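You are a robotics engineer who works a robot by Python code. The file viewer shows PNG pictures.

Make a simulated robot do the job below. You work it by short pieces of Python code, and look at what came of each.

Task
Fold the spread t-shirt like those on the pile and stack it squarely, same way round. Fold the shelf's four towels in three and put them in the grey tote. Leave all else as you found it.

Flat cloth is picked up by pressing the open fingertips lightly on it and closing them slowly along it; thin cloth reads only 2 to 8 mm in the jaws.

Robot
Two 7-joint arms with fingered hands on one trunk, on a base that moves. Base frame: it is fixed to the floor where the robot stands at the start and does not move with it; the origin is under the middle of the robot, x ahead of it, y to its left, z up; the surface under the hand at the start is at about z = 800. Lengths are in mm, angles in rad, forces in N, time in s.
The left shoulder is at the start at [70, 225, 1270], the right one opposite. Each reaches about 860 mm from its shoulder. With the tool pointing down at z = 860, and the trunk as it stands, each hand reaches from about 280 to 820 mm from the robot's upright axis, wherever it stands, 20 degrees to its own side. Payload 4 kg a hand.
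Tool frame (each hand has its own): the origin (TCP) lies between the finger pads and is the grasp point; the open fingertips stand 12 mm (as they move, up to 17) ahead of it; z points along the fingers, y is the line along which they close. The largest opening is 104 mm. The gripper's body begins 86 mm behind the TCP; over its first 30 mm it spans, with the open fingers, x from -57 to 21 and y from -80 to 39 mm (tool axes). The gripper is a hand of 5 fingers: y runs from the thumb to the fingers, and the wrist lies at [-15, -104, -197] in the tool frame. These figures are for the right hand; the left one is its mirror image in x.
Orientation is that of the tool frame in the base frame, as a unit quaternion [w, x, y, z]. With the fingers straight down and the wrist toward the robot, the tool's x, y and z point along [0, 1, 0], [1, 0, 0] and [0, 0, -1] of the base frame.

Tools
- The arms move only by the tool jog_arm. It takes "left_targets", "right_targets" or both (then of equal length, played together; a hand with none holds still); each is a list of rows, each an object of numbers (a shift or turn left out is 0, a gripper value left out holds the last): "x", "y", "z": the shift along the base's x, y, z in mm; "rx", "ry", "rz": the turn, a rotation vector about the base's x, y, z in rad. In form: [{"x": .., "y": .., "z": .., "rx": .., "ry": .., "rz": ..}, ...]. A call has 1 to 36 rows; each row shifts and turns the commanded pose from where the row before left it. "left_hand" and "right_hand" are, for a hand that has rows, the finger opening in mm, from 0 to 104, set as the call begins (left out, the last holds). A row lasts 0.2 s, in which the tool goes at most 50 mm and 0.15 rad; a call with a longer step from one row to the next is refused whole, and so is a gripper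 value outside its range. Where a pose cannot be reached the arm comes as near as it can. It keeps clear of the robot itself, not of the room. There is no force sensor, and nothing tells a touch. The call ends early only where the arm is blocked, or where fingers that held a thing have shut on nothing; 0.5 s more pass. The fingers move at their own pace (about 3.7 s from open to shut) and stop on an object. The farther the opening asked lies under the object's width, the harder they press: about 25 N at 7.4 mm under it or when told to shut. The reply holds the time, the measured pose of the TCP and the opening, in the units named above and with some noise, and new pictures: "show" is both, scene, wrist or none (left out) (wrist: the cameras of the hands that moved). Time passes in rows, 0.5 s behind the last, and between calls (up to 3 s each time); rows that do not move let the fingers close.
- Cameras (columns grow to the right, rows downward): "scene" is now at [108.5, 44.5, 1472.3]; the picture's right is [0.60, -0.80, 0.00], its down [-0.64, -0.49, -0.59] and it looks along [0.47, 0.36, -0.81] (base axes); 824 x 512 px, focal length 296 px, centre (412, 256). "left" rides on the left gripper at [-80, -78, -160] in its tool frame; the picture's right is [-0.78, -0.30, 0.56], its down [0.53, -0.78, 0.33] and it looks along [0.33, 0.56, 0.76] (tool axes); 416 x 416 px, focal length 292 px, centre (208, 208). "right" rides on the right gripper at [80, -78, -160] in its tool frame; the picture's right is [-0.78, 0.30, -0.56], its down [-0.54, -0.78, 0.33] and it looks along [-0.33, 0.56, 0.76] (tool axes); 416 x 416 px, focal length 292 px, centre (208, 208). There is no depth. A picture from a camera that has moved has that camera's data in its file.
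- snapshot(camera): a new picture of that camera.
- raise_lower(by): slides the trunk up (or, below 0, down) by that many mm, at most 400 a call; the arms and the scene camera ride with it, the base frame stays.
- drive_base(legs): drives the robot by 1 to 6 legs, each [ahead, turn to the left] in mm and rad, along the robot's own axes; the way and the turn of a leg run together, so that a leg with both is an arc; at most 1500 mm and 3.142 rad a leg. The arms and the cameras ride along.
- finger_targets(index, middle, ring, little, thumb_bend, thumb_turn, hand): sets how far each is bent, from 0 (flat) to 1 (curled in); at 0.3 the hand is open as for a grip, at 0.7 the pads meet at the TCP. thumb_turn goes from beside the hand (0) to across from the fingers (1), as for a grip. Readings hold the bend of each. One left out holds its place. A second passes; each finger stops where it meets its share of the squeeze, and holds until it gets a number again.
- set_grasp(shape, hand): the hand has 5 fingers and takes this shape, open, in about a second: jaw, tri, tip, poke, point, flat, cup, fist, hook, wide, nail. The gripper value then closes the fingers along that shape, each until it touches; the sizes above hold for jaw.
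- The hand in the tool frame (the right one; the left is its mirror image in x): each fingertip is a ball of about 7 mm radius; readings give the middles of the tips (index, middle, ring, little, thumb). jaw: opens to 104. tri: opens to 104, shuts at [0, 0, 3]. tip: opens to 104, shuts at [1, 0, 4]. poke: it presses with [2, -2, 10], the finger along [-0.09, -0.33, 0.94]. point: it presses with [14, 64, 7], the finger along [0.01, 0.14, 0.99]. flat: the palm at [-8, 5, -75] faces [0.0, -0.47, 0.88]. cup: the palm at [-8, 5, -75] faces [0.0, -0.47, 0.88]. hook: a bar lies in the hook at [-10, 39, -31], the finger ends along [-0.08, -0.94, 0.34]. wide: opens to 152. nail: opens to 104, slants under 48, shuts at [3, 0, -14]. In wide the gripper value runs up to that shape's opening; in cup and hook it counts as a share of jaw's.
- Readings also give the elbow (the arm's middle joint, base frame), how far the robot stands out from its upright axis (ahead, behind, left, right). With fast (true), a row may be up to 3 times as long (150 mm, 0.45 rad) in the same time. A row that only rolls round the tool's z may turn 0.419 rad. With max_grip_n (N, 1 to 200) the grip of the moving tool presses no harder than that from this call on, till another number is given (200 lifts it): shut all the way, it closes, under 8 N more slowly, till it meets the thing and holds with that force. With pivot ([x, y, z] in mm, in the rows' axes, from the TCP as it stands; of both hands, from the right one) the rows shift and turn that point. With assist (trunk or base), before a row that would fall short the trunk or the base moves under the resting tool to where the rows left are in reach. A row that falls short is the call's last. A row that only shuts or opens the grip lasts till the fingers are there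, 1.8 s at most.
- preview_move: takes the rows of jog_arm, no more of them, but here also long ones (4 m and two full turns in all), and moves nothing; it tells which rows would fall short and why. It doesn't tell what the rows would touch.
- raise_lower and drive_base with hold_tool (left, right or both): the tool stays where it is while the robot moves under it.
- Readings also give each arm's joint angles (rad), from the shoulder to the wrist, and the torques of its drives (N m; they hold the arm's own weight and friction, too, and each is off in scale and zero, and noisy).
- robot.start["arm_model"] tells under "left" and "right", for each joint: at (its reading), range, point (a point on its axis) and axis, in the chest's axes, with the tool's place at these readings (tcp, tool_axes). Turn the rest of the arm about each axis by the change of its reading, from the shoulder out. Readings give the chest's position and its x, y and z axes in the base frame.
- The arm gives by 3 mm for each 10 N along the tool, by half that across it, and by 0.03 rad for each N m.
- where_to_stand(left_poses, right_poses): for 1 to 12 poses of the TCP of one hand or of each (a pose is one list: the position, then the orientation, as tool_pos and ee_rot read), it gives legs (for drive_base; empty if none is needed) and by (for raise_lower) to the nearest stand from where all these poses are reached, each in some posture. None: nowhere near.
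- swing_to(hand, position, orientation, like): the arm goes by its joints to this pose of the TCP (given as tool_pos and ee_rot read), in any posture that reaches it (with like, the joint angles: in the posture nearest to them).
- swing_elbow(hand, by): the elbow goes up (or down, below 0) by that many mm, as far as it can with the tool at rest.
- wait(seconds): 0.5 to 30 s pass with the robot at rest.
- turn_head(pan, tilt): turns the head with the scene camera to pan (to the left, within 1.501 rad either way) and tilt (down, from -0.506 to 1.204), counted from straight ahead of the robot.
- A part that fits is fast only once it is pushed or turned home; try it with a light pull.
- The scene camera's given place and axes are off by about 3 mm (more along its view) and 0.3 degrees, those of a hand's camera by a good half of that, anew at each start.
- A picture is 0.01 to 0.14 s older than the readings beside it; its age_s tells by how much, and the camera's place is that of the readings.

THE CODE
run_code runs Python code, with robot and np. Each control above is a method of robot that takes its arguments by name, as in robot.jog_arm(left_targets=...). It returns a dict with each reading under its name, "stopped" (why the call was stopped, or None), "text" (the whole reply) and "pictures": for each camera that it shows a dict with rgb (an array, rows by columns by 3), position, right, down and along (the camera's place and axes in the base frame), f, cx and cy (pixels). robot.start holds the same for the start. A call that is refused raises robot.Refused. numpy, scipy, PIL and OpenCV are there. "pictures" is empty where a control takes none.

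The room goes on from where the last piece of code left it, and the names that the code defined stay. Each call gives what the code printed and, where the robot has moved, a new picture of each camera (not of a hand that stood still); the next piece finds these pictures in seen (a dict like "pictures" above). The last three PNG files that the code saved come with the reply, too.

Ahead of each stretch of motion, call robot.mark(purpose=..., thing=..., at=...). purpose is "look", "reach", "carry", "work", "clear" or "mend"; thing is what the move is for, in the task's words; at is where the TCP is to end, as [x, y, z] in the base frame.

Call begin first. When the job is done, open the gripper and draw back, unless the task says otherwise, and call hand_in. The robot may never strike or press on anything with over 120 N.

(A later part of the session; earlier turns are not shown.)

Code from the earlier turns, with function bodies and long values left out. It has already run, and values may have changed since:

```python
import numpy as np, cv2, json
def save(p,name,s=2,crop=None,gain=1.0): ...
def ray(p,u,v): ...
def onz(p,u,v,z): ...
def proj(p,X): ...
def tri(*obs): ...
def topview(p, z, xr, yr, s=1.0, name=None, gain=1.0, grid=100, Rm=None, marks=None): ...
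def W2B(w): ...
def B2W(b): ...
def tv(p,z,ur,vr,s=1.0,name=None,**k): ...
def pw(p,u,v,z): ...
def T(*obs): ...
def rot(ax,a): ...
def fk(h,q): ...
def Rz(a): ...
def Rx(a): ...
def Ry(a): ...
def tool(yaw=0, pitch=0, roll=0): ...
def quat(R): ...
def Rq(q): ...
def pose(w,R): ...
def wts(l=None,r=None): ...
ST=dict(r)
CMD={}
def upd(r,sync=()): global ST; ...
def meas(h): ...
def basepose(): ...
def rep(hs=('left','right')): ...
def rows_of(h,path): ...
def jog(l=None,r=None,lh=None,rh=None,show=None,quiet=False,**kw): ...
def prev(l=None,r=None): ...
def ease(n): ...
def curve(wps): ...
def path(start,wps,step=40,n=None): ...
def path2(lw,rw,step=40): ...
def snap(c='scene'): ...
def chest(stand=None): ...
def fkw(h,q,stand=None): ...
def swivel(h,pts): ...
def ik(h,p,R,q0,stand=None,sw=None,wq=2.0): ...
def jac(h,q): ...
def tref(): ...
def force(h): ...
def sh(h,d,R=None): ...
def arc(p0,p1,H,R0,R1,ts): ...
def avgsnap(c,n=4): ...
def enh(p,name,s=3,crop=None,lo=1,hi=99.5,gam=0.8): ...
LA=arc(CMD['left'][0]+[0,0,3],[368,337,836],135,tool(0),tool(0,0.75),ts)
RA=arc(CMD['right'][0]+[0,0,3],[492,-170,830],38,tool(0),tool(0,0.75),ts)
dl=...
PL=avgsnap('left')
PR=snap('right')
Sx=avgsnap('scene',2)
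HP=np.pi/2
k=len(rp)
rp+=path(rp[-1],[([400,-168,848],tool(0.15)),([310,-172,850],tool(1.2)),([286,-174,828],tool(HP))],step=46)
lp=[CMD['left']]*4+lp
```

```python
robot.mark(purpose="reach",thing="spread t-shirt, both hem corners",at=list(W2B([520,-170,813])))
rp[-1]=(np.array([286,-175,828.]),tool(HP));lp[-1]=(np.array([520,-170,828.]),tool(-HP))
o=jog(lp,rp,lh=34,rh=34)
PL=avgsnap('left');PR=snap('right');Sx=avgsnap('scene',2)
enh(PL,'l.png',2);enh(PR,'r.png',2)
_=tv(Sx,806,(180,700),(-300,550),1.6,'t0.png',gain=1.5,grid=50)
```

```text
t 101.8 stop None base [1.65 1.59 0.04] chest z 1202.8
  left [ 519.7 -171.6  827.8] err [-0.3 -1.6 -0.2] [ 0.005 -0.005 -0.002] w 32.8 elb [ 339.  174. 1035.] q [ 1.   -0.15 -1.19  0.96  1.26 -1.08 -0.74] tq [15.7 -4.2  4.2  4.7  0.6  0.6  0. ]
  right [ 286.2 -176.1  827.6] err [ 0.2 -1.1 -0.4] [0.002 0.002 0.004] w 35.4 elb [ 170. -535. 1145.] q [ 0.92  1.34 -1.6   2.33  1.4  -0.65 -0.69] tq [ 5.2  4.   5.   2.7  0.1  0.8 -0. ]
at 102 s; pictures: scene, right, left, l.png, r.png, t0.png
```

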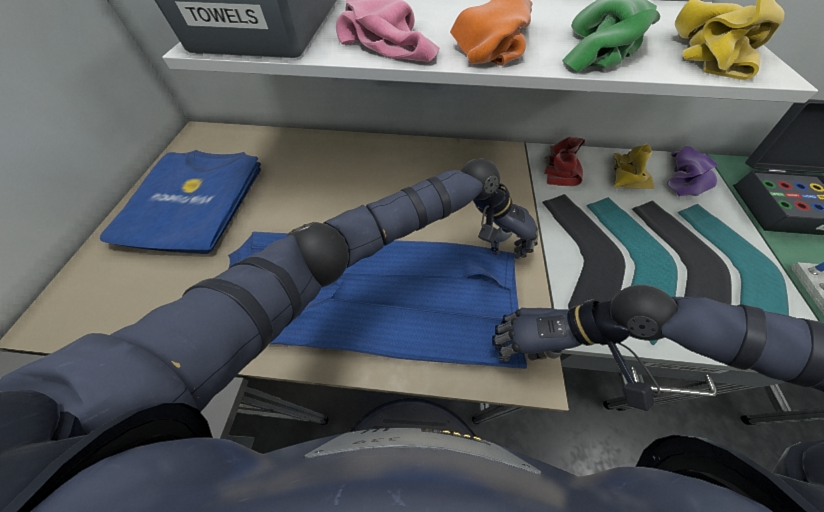

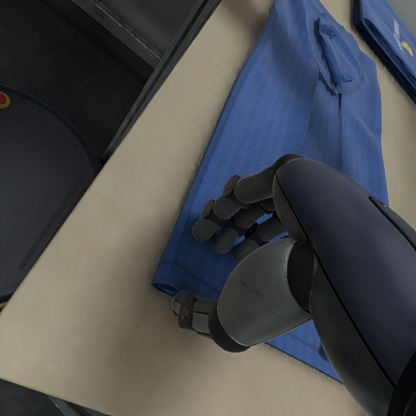

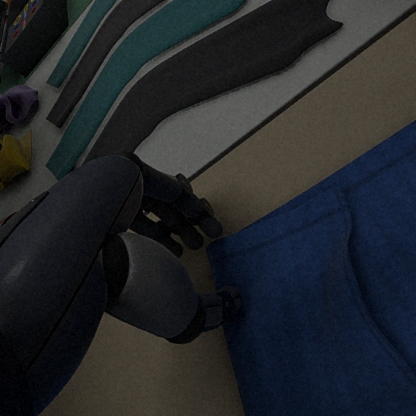

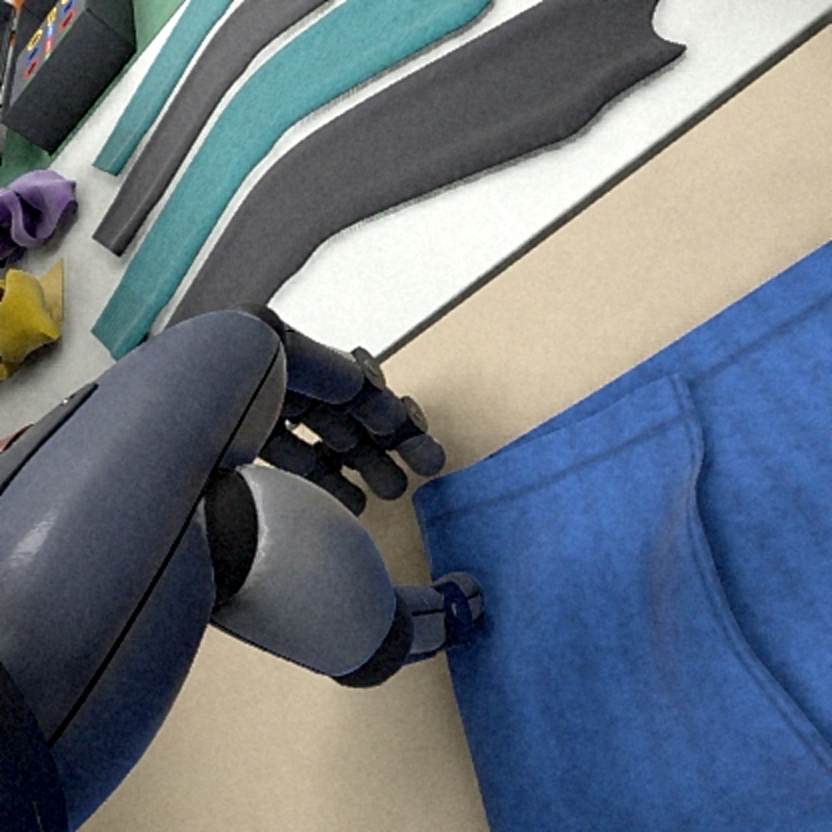

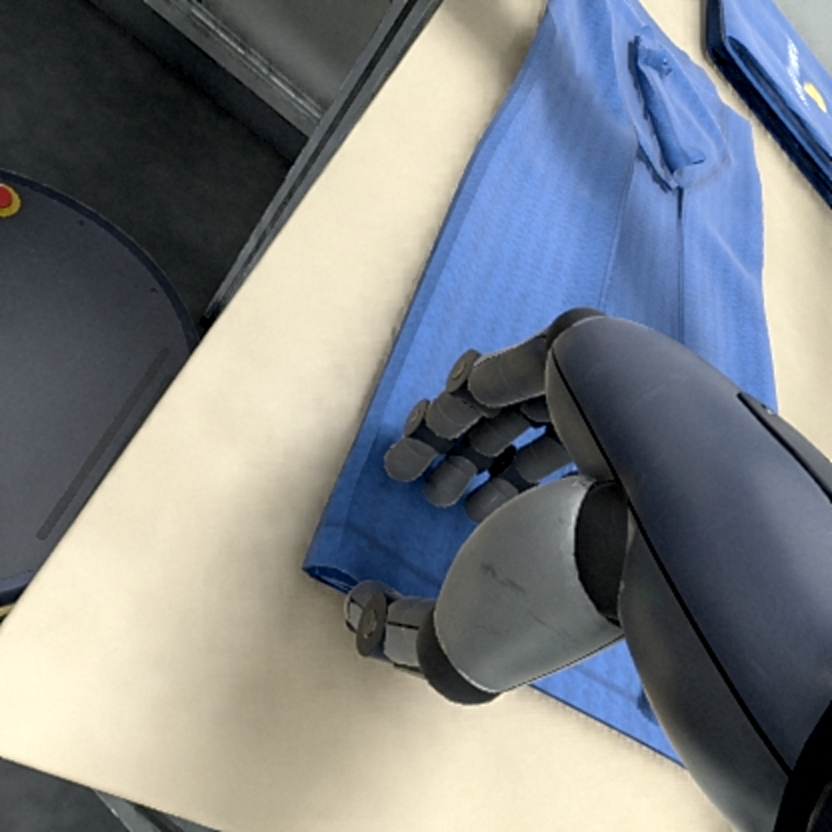

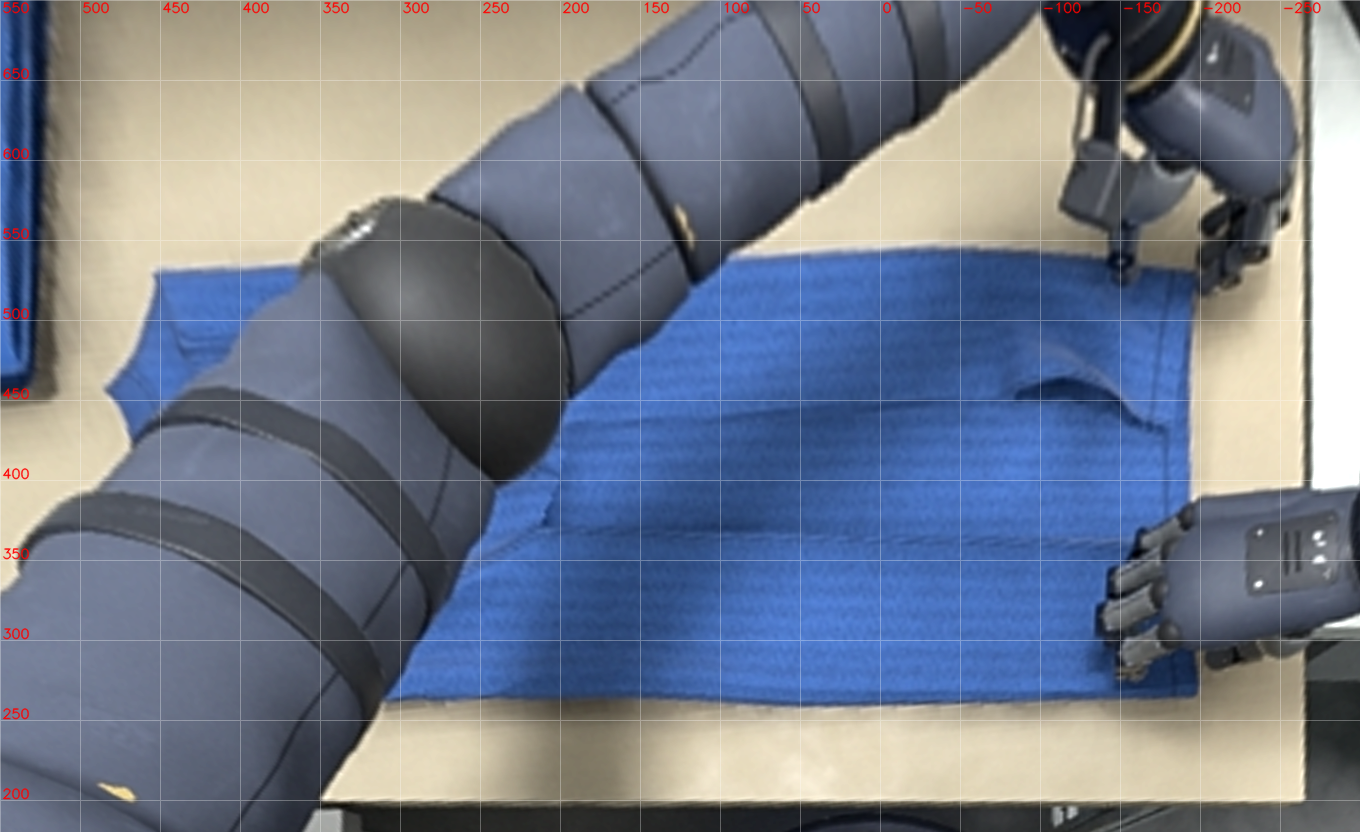

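```python
Rl=tool(-HP,-0.06);Rr_=tool(HP,0.06)
lp=[(np.array(p,float),Rl) for p in([510,-169,822],[508,-169,815],[508,-169,811.5])]
rp=[(np.array(p,float),Rr_) for p in([286,-174,822],[286,-174,815],[286,-174,811.5])]
o=jog(lp,rp)
robot.mark(purpose="work",thing="spread t-shirt, fold in half",at=list(W2B([508,150,835])))
lp=[sh('left',[0,2.0*(i+1),0]) for i in range(6)];rp=[sh('right',[0,3.2*(i+1),0]) for i in range(6)]
o=jog(lp+lp[-1:]*2,rp+rp[-1:]*2,lh=0,rh=0)
print(ST['left_fingertips'],ST['right_fingertips'])
lp=[sh('left',[0,0,d]) for d in(6,18,35,55)];rp=[sh('right',[0,0,d]) for d in(6,18,35,55)]
o=jog(lp,rp)
PL=avgsnap('left');PR=snap('right');Sx=avgsnap('scene',2)
enh(PL,'l.png',3.5,crop=(100,130,416,416));enh(PR,'r.png',3.5,crop=(60,130,376,416));save(Sx,'a.png',5,crop=(380,170,620,400),gain=1.3)
```

```text
t 102.8 stop None base [1.65 1.59 0.04] chest z 1202.8
  left [ 508.  -172.1  816.2] err [ 0.  -3.1  4.7] [-0.01  -0.006 -0.002] w 33.3 elb [ 345.  176. 1044.] q [ 1.04 -0.14 -1.32  0.97  1.31 -1.03 -0.67] tq [13.  -3.2  2.9  2.4  0.  -0.2  0. ]
  right [ 285.4 -174.3  813. ] err [-0.6 -0.3  1.5] [ 0.003 -0.001 -0.   ] w 34.6 elb [ 167. -535. 1141.] q [ 0.87  1.34 -1.62  2.28  1.49 -0.56 -0.83] tq [ 4.5  5.3  3.9  1.8  0.   0.1 -0.1]
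t 105.0 stop None base [1.65 1.59 0.04] chest z 1202.2
  left [ 507.7 -159.6  815.6] err [-0.3 -2.6  4.1] [-0.004 -0.005 -0.002] w 3.4 elb [ 360.  193. 1069.] q [ 1.15 -0.09 -1.51  1.01  1.5  -0.93 -0.64] tq [13.  -1.6  3.3  1.7 -0.1  0.1 -0. ]
  right [ 285.7 -155.5  814. ] err [-0.3 -0.7  2.5] [ 0.001 -0.002 -0.   ] w 0.0 elb [ 180. -528. 1130.] q [ 0.88  1.29 -1.62  2.29  1.39 -0.57 -0.7 ] tq [ 4.9  4.8  3.7  1.8 -0.1  0.1 -0.1]
[[-6.4, 7.2, 4.7], [11.3, 7.4, 3.1], [26.9, 1.4, -0.1], [41.6, 3.3, -12.2], [1.7, -12.6, 2.5]] [[4.2, 3.7, 3.6], [-11.1, 3.7, 3.8], [-27.9, 0.0, 1.2], [-43.2, 2.3, -12.1], [-1.6, -11.6, 3.2]]
t 106.4 stop None base [1.65 1.59 0.04] chest z 1202.1
  left [ 507.5 -158.1  867. ] err [-0.5 -1.1  0.5] [-0.002 -0.004 -0.002] w 0.0 elb [ 370.  204. 1092.] q [ 1.22 -0.06 -1.47  1.12  1.5  -1.   -0.55] tq [15.6 -3.1  6.3  2.5  0.4  0.6 -0. ]
  right [ 285.7 -156.1  866.9] err [-0.3 -1.3  0.4] [-0.     0.002 -0.   ] w 0.0 elb [ 168. -536. 1152.] q [ 0.96  1.36 -1.54  2.4   1.47 -0.68 -0.66] tq [ 5.4  4.5  5.2  2.3  0.2  0.7 -0.1]
at 107 s; pictures: scene, right, left, l.png, r.png, a.png
```

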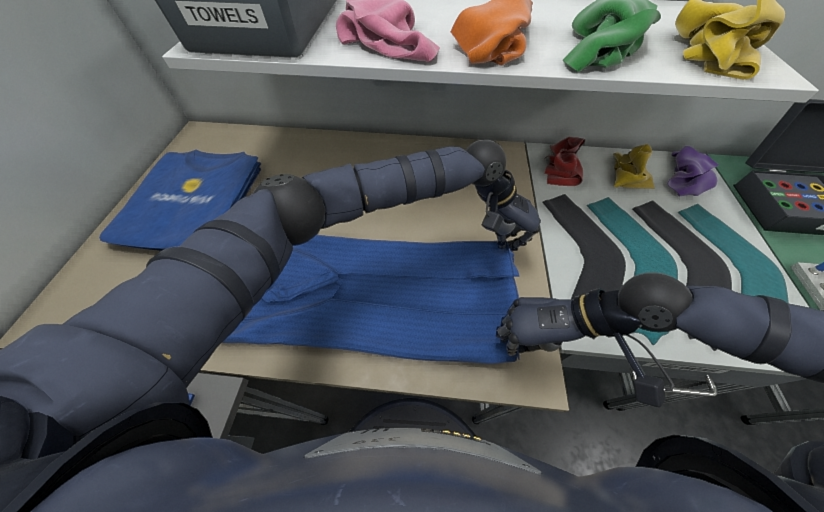

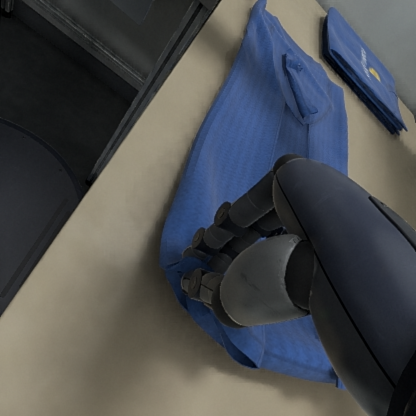

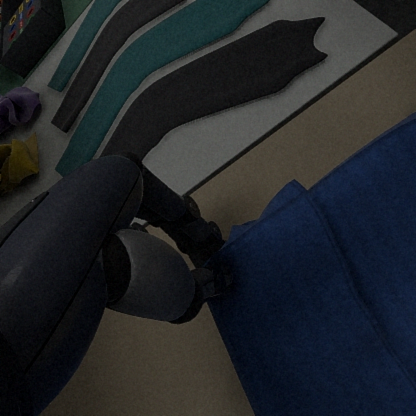

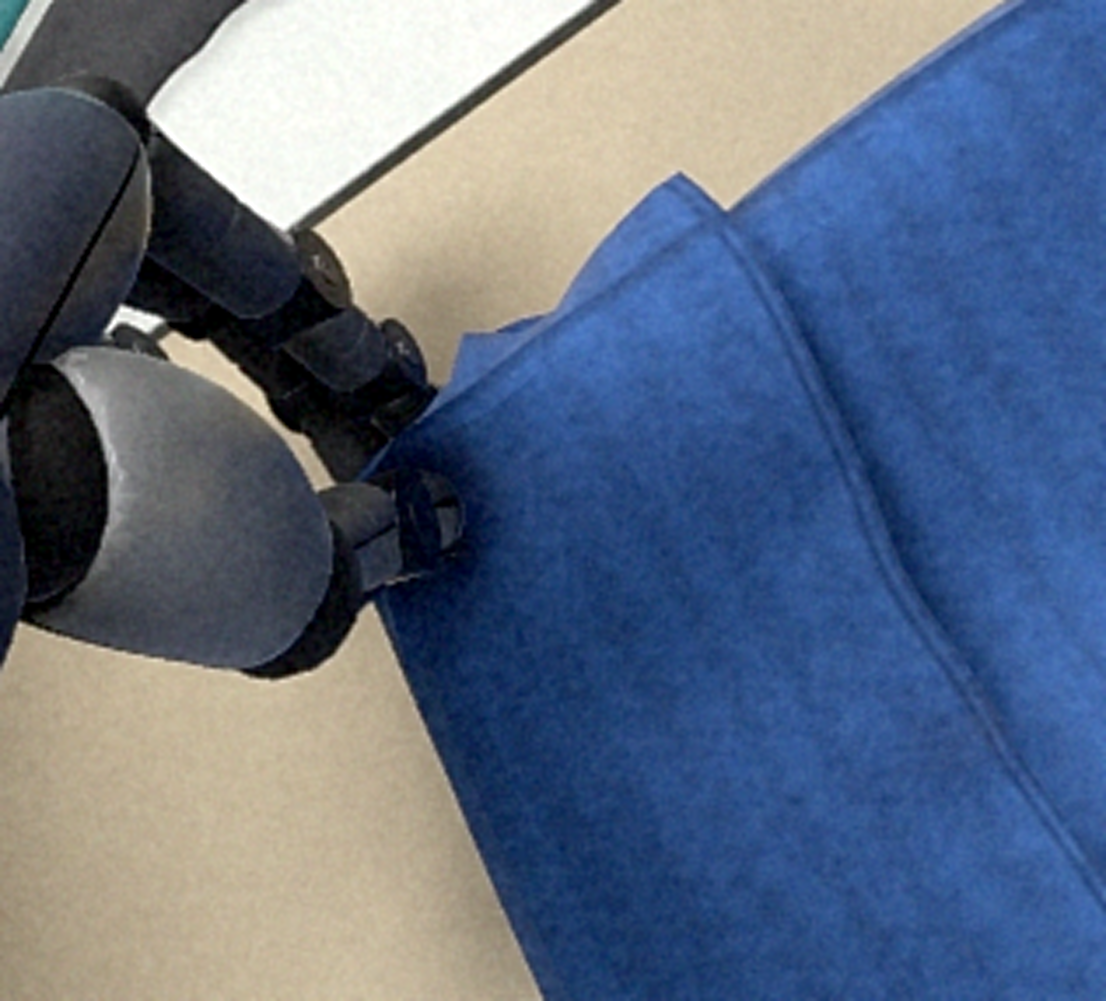

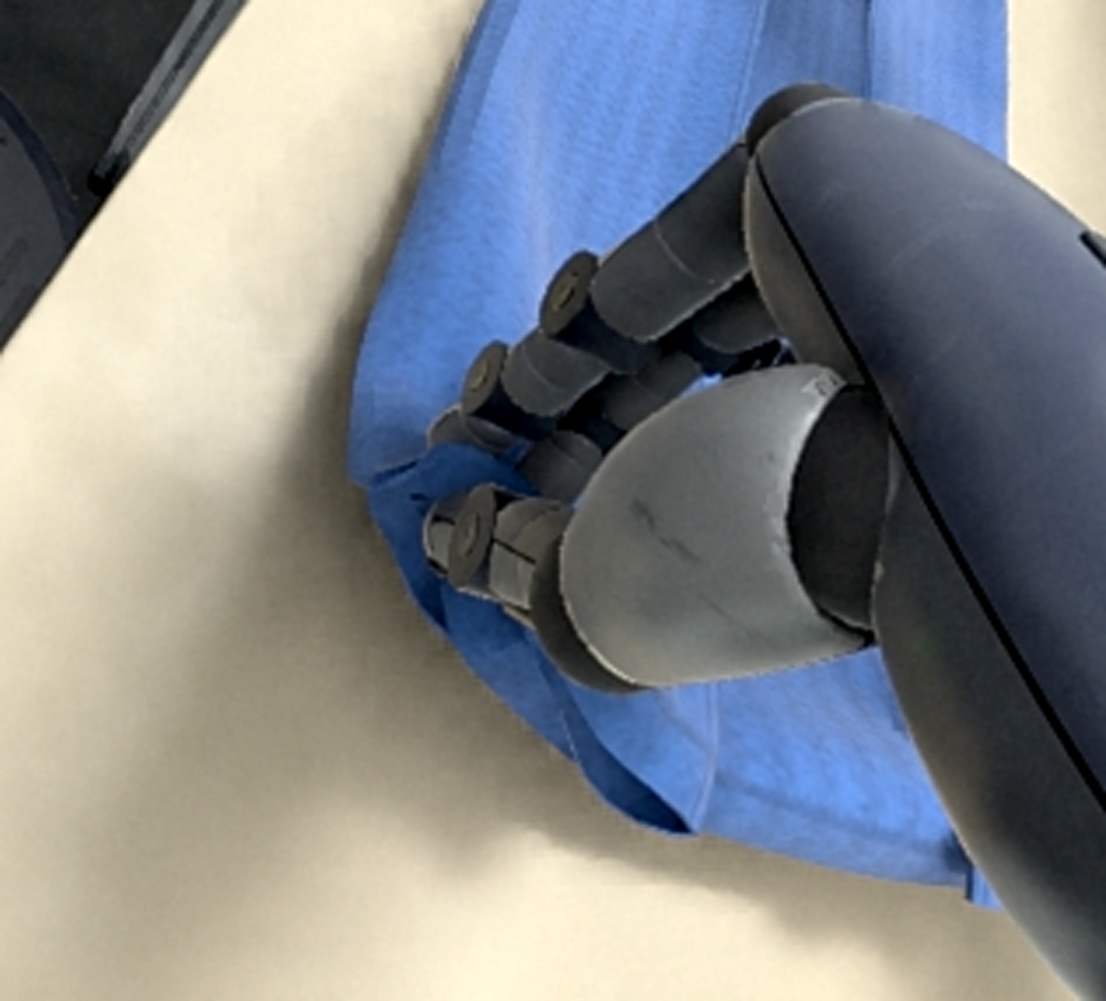

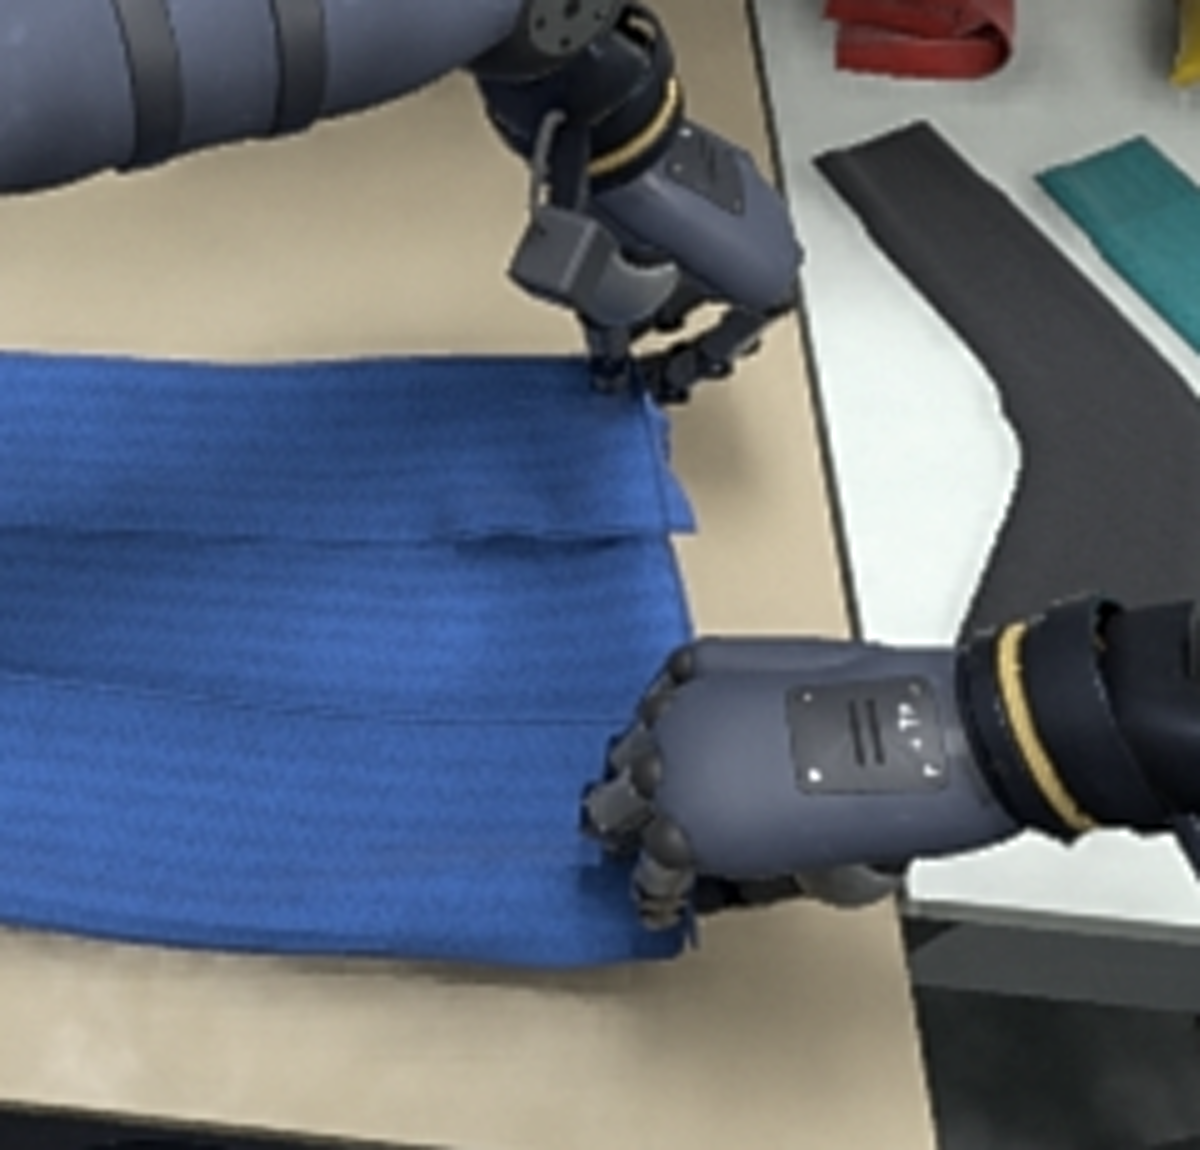

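```python
lp,rp=path2([([508,-200,980],tool(-HP,0.2)),([508,-232,1085],tool(-HP,0.4))],[([286,-200,980],tool(HP,0.5)),([286,-232,1085],tool(HP,0.8))],step=34)
l2=path(lp[-1],[([508,-120,1085],tool(-HP,0.45))],n=5);r2=path(rp[-1],[([286,-120,1085],tool(HP,0.75))],n=5)
l3=path(l2[-1],[([508,0,1020],tool(-HP,0.45)),([508,100,925],tool(-HP,0.5)),([508,190,838],tool(-HP,0.5))],n=14)
r3=path(r2[-1],[([286,0,1020],tool(HP,0.45)),([286,100,925],tool(HP,0.05)),([286,190,838],tool(HP,-0.3))],n=14)
print(len(lp));o=prev(lp+l2+l3,rp+r2+r3)
if 'every row' in o['text']:
    o=jog(lp+l2,rp+r2)
    PL=avgsnap('left');PR=snap('right');Sx=avgsnap('scene',2)
    enh(PL,'l.png',2);enh(PR,'r.png',2)
    _=tv(Sx,806,(180,700),(-300,550),1.6,'t0.png',gain=1.5,grid=50)
```

```text
9
right hand would fall short: row 17, 18, 19, 20 (row 17: joint 4 at its end (1 is at the shoulder); short by 33.0 mm and 0.07 rad; the last pose is in reach with the trunk moved by 50.0 mm; with assist the robot looks for a place from which the rows are in reach)
left fingertips at the last pose, as now bent (base frame): [[392.0, 361.0, 837.0], [405.0, 367.0, 838.0], [419.0, 381.0, 838.0], [432.0, 391.0, 849.0], [392.0, 378.0, 830.0]]
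right fingertips at the last pose, as now bent (base frame): [[183.0, 285.0, 832.0], [200.0, 292.0, 833.0], [215.0, 295.0, 837.0], [227.0, 307.0, 849.0], [195.0, 275.0, 838.0]]
at 107 s; pictures: scene
```

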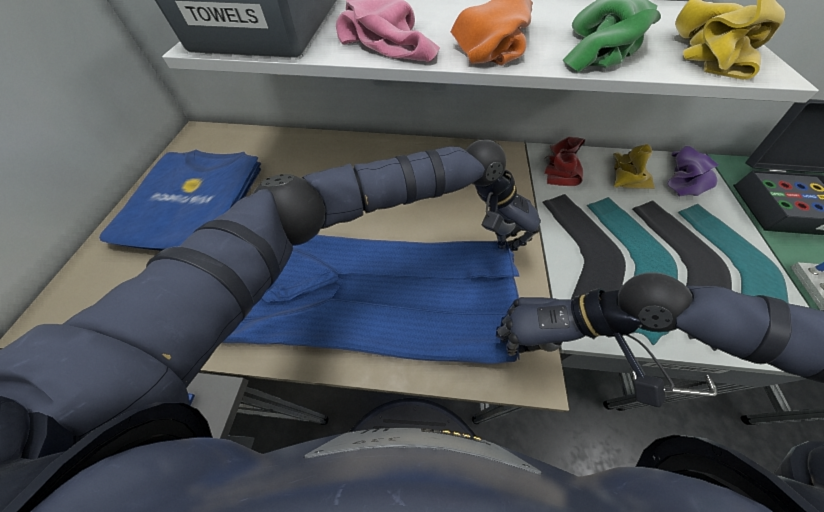

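```python
lp,rp=path2([([510,-200,980],tool(-HP,0.2)),([514,-232,1080],tool(-HP,0.4))],[([288,-200,980],tool(HP,0.55)),([292,-232,1080],tool(HP,0.95))],step=32)
l2=path(lp[-1],[([514,-120,1080],tool(-HP,0.45))],n=5);r2=path(rp[-1],[([292,-120,1080],tool(HP,1.1))],n=5)
l3=path(l2[-1],[([512,0,1015],tool(-HP,0.45)),([510,100,925],tool(-HP,0.5)),([508,190,838],tool(-HP,0.5))],n=16)
r3=path(r2[-1],[([290,0,1015],tool(HP,1.0)),([288,100,925],tool(HP,0.35)),([286,190,838],tool(HP,-0.3))],n=16)
print(len(lp));o=prev(lp+l2+l3,rp+r2+r3)
if 'every row' in o['text']:
    o=jog(lp+l2,rp+r2)
    PL=avgsnap('left');PR=snap('right');Sx=avgsnap('scene',2)
    enh(PL,'l.png',2);enh(PR,'r.png',2)
    _=tv(Sx,806,(180,700),(-300,550),1.6,'t0.png',gain=1.5,grid=50)
```

```text
10
every row is in reach
left fingertips at the last pose, as now bent (base frame): [[392.0, 361.0, 837.0], [405.0, 367.0, 838.0], [419.0, 381.0, 838.0], [432.0, 391.0, 850.0], [392.0, 378.0, 831.0]]
right fingertips at the last pose, as now bent (base frame): [[184.0, 285.0, 832.0], [200.0, 292.0, 833.0], [215.0, 295.0, 837.0], [228.0, 307.0, 849.0], [195.0, 275.0, 838.0]]
t 112.6 stop None base [1.65 1.59 0.04] chest z 1202.7
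  left [ 513.4 -121.5 1080.5] err [-0.6 -1.5  0.5] [-0.005 -0.002  0.002] w 0.0 elb [ 372.  322. 1151.] q [ 1.39  0.3  -1.29  1.49  1.96 -0.82 -0.65] tq [16.7 -0.7  7.3  1.3  0.6  0.8 -0. ]
  right [ 292.1 -120.5 1079.7] err [ 0.1 -0.5 -0.3] [-0.003  0.001  0.005] w 0.0 elb [  48. -374.  911.] q [-0.2   0.46  0.34  2.34  2.24 -1.35 -0.98] tq [ 3.6  3.8  3.2  3.   0.6  0.8 -0. ]
at 113 s; pictures: scene, right, left, l.png, r.png, t0.png
```

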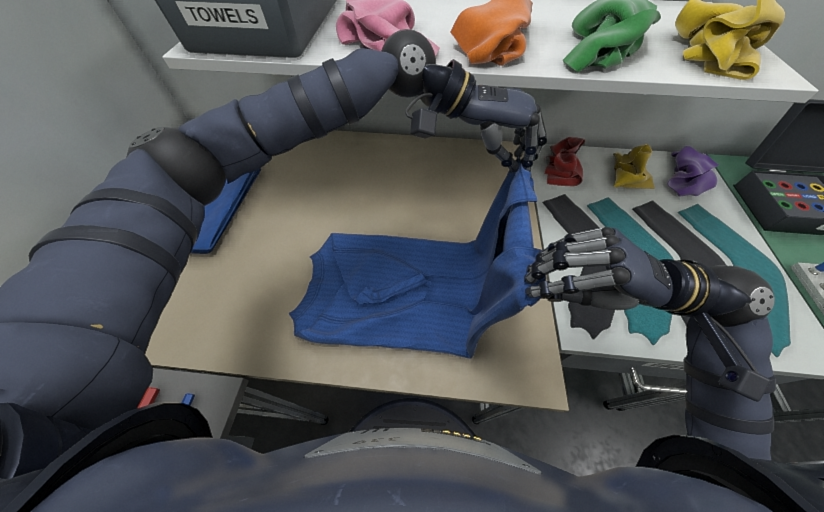

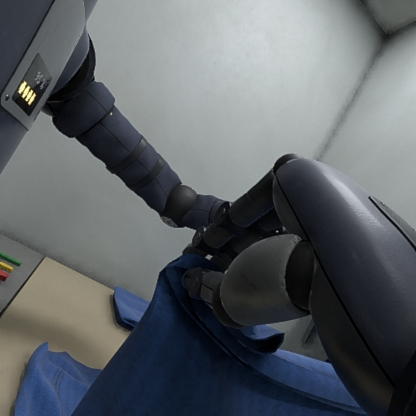

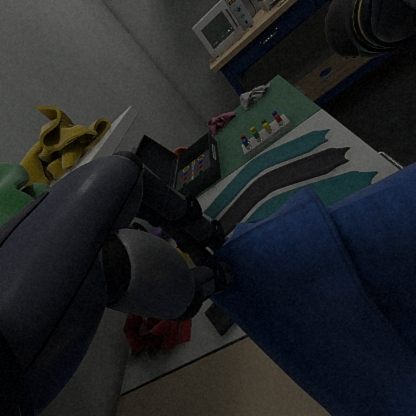

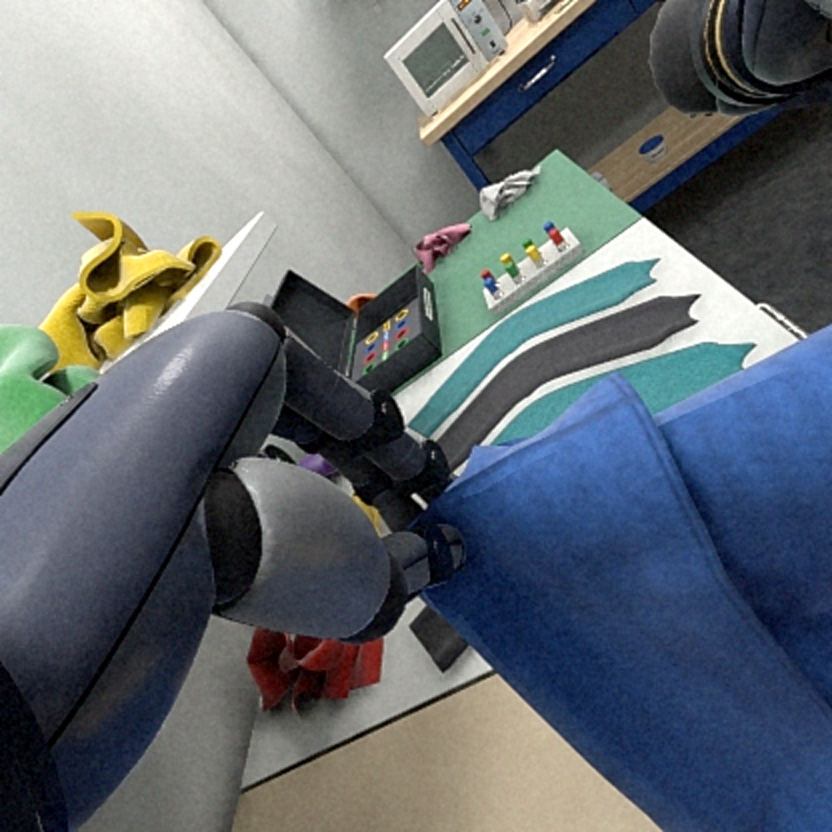

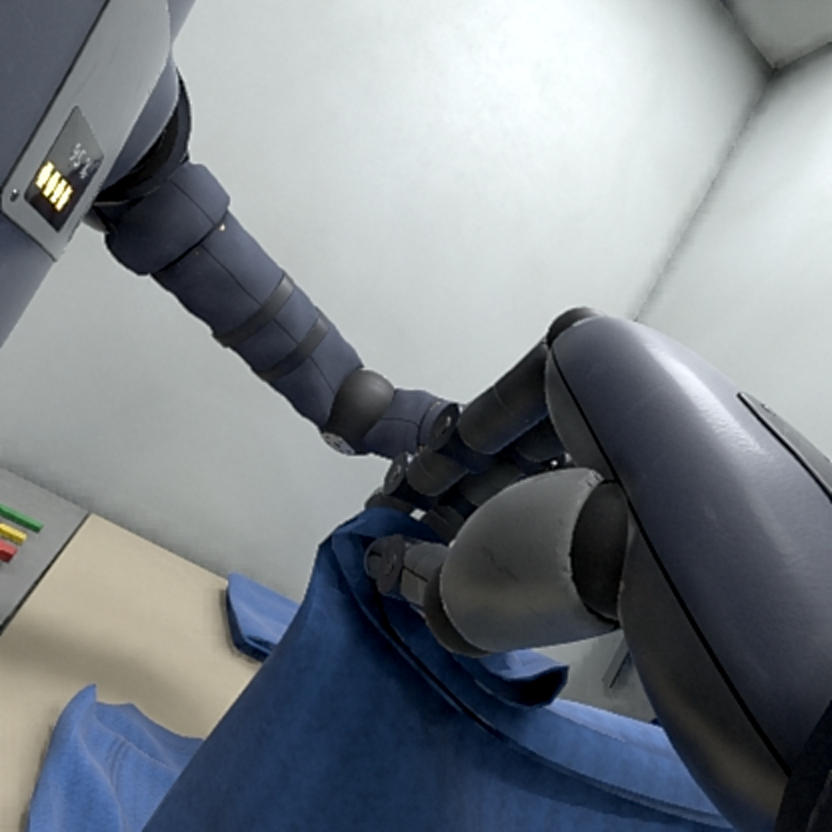

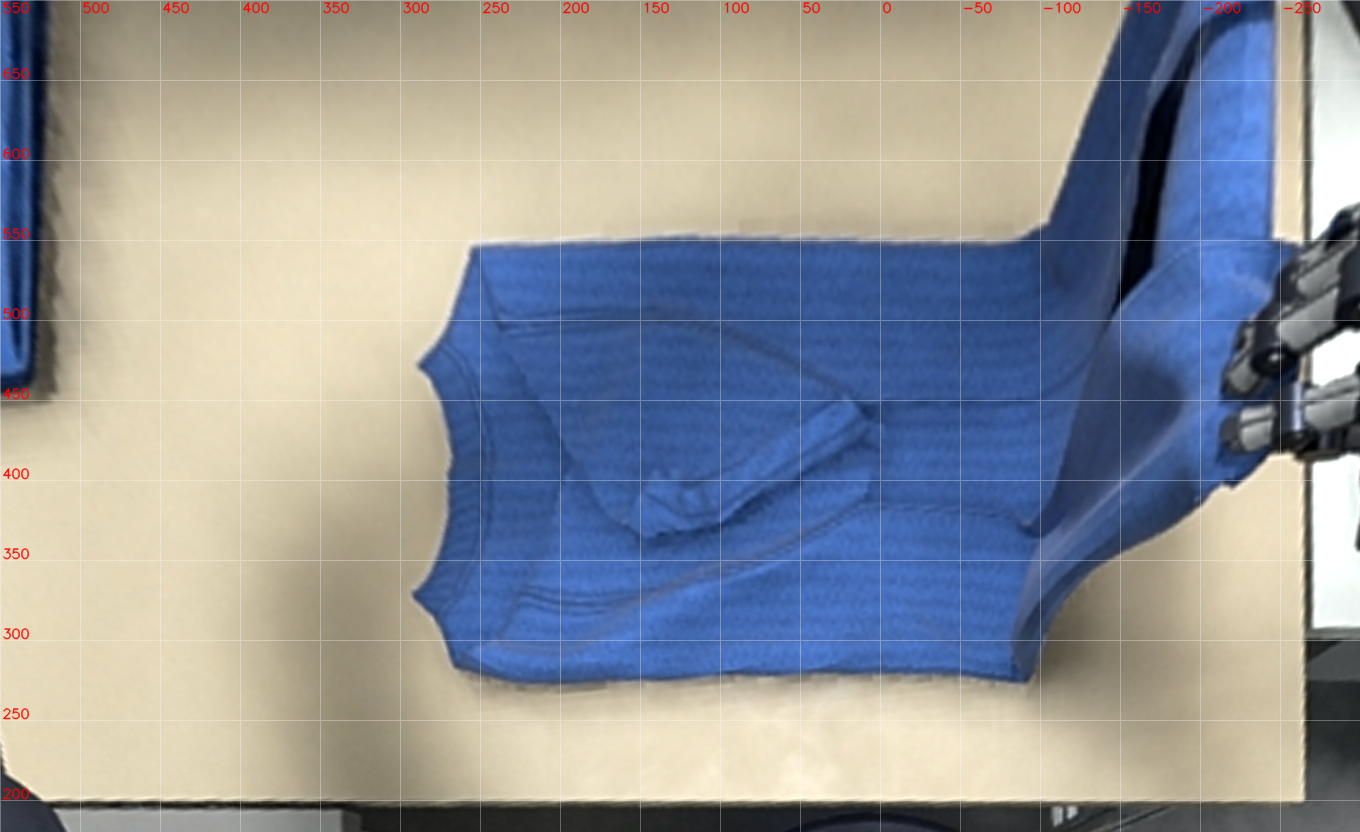

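```python
l3=path('left',[([520,10,1020],tool(-HP,0.45)),([524,120,925],tool(-HP,0.5)),([525,205,848],tool(-HP,0.5))],n=17)
r3=path('right',[([295,15,1020],tool(HP,1.0)),([297,128,925],tool(HP,0.4)),([298,215,848],tool(HP,-0.15))],n=17)
o=prev(l3+[([525,270,830],tool(-HP,0.1))],r3+[([298,280,830],tool(HP,0))])
if 'every row' in o['text']:
    o=jog(l3,r3)
    PL=avgsnap('left');PR=snap('right');Sx=avgsnap('scene',2)
    enh(PL,'l.png',2);enh(PR,'r.png',2)
    _=tv(Sx,812,(180,700),(-300,550),1.6,'t0.png',gain=1.5,grid=50)
```

```text
every row is in reach
left fingertips at the last pose, as now bent (base frame): [[375.0, 440.0, 826.0], [390.0, 447.0, 826.0], [404.0, 462.0, 830.0], [419.0, 467.0, 842.0], [375.0, 459.0, 826.0]]
right fingertips at the last pose, as now bent (base frame): [[158.0, 376.0, 825.0], [176.0, 382.0, 826.0], [191.0, 383.0, 829.0], [205.0, 391.0, 842.0], [171.0, 364.0, 827.0]]
t 117.1 stop None base [1.65 1.59 0.04] chest z 1202.8
  left [524.1 203.6 848.6] err [-0.9 -1.4  0.6] [ 0.002 -0.003 -0.003] w 0.0 elb [ 244.  453. 1045.] q [ 0.85  0.76 -1.05  1.17  2.3  -1.24 -1.66] tq [14.   5.1  5.6  3.2  1.   0.   0.1]
  right [297.9 214.2 847.9] err [-0.1 -0.8 -0.1] [-0.002 -0.002  0.001] w 0.0 elb [ 287. -150.  954.] q [ 0.68 -0.13 -1.25  1.7   0.68 -1.47 -0.04] tq [ 8.6 -6.3  5.4  3.6 -0.   0.9 -0.1]
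at 117 s; pictures: scene, right, left, l.png, r.png, t0.png
```

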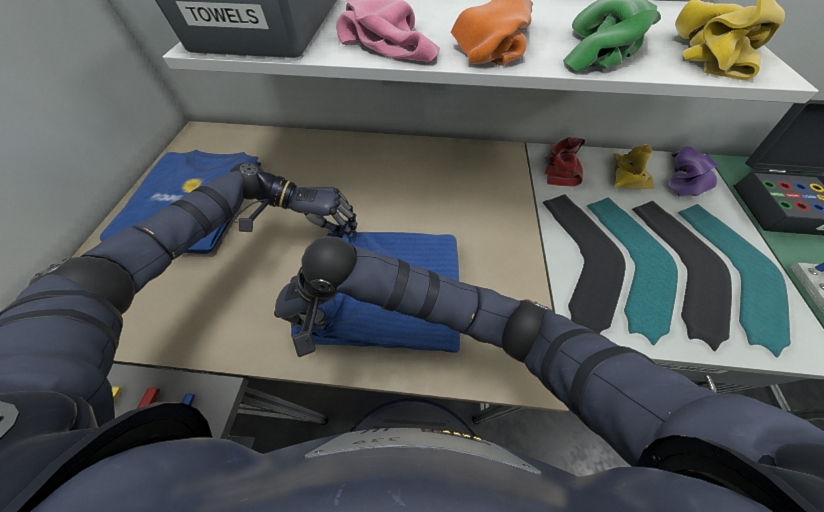

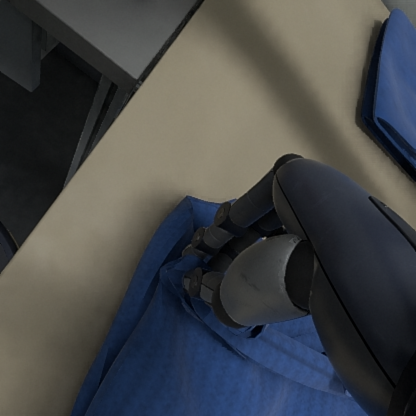

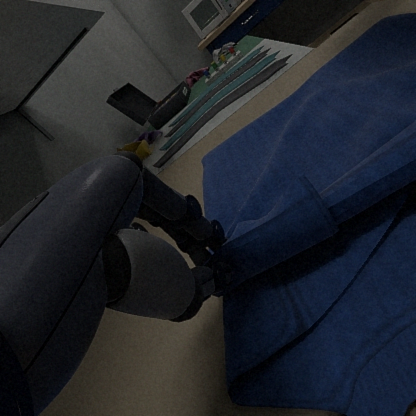

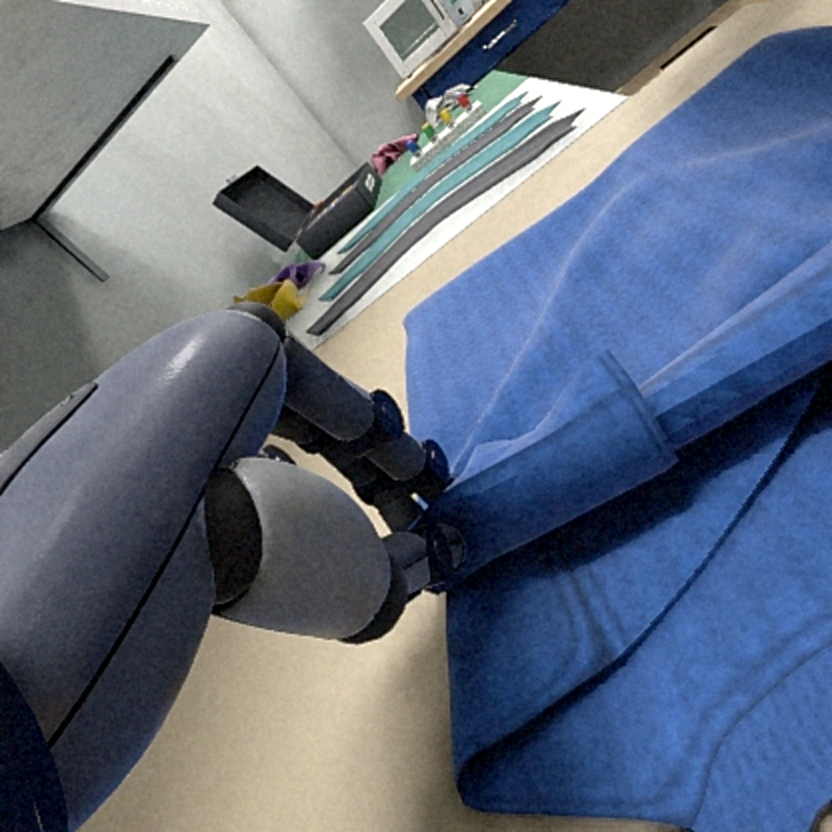

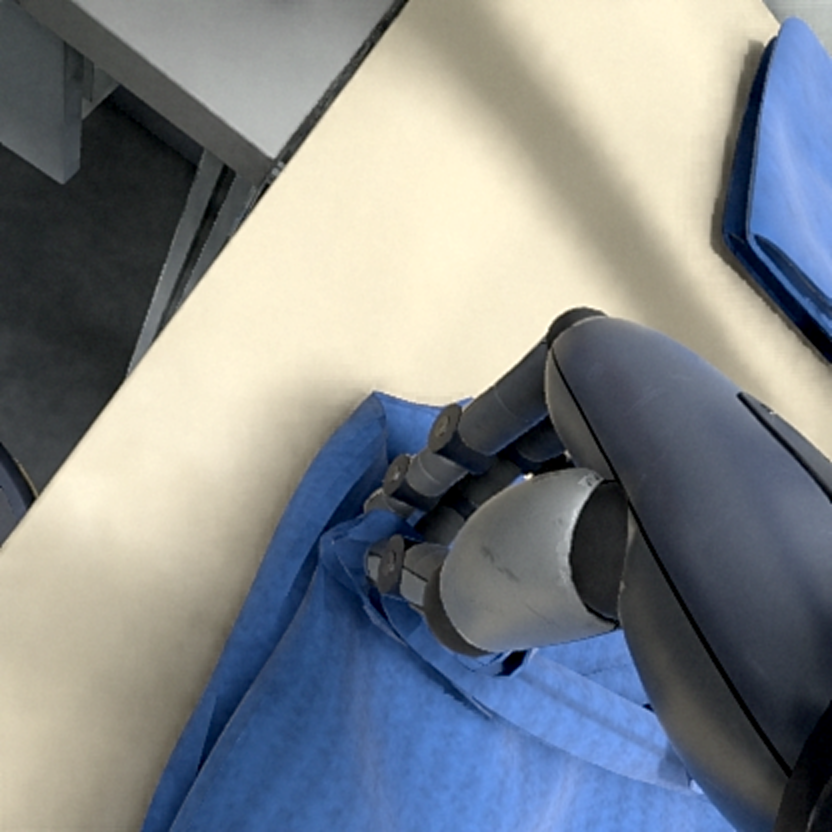

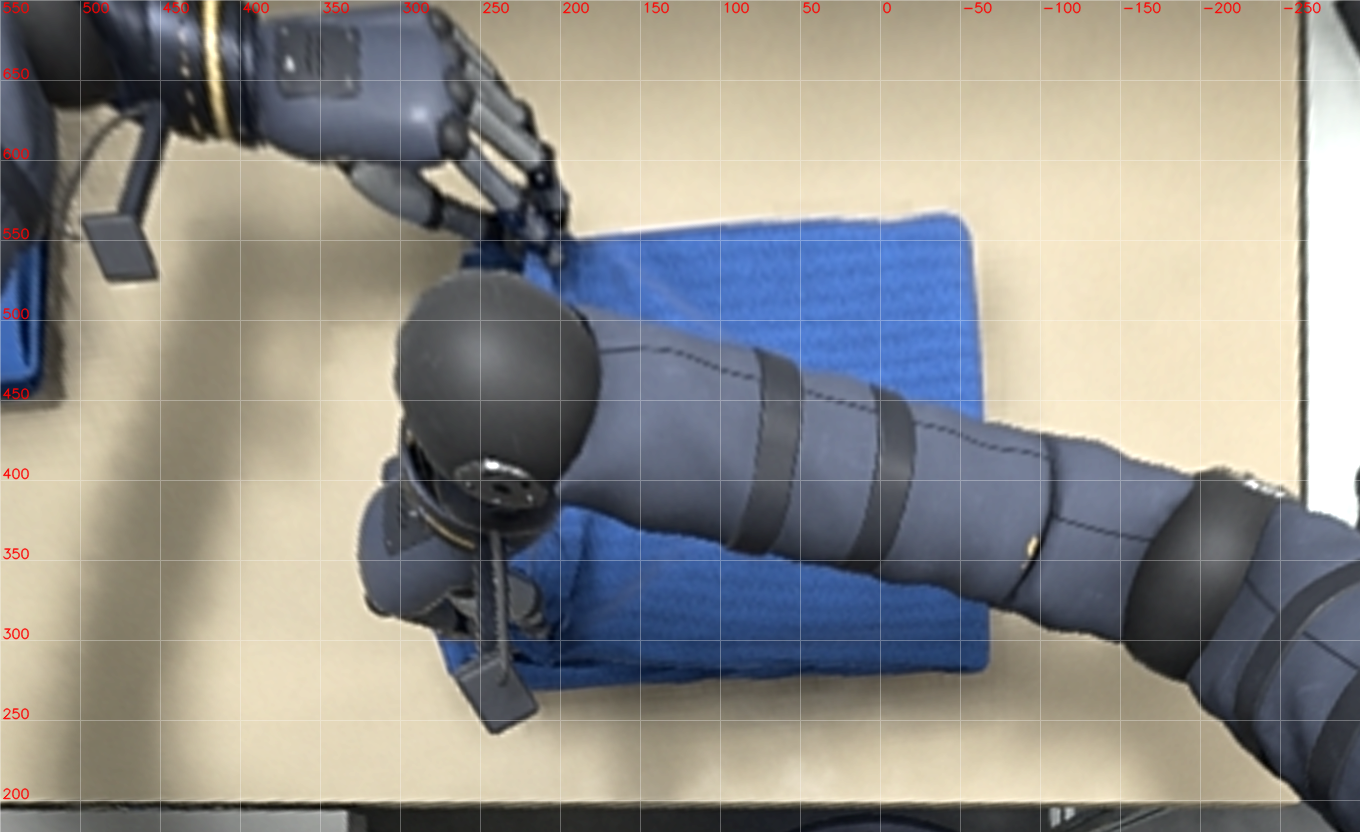

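```python
o=jog([([525,210,842],tool(-HP,0.42)),([524,214,836],tool(-HP,0.32))],[([297,221,841],tool(HP,-0.15)),([296,226,835],tool(HP,-0.15))],quiet=True)
robot.mark(purpose="clear",thing="spread t-shirt",at=list(W2B([520,280,870])))
seq=[(0,0,.26),(1,0,.2),(4,-1,.12),(10,-4,.05),(20,-7,0),(32,-8,0),(44,-9,0),(56,-9,0),(64,-2,0),(66,18,0),(62,36,0)]
lp=[(np.array([523,214+a,836+b]),tool(-HP,c)) for a,b,c in seq]
rp=[(np.array([296,226+a*0.92,835+b]),tool(HP,-c*0.5)) for a,b,c in seq]
o=jog(lp,rp,lh=22,rh=22)
PL=avgsnap('left');PR=snap('right');Sx=avgsnap('scene',2)
enh(PL,'l.png',2.5);enh(PR,'r.png',2.5)
_=tv(Sx,812,(180,700),(-300,550),1.6,'t0.png',gain=1.5,grid=50)
```

```text
t 121.2 stop None base [1.65 1.59 0.04] chest z 1203.5
  left [522.9 274.8 872.8] err [-0.1 -1.2  0.8] [ 0.     0.002 -0.005] w 24.3 elb [ 248.  483. 1109.] q [ 1.1   0.89 -1.25  1.38  1.92 -1.25 -1.31] tq [13.4  3.7  6.4  1.7  0.7  0.1 -0.1]
  right [296.2 281.7 870.8] err [ 0.2 -1.3 -0.2] [-0.001  0.004  0.002] w 22.4 elb [ 350. -129. 1036.] q [ 1.02 -0.18 -1.52  1.57  0.9  -1.08  0.2 ] tq [ 9.4 -4.6  7.3  2.7 -0.1  1.  -0.1]
at 121 s; pictures: scene, right, left, l.png, r.png, t0.png
```

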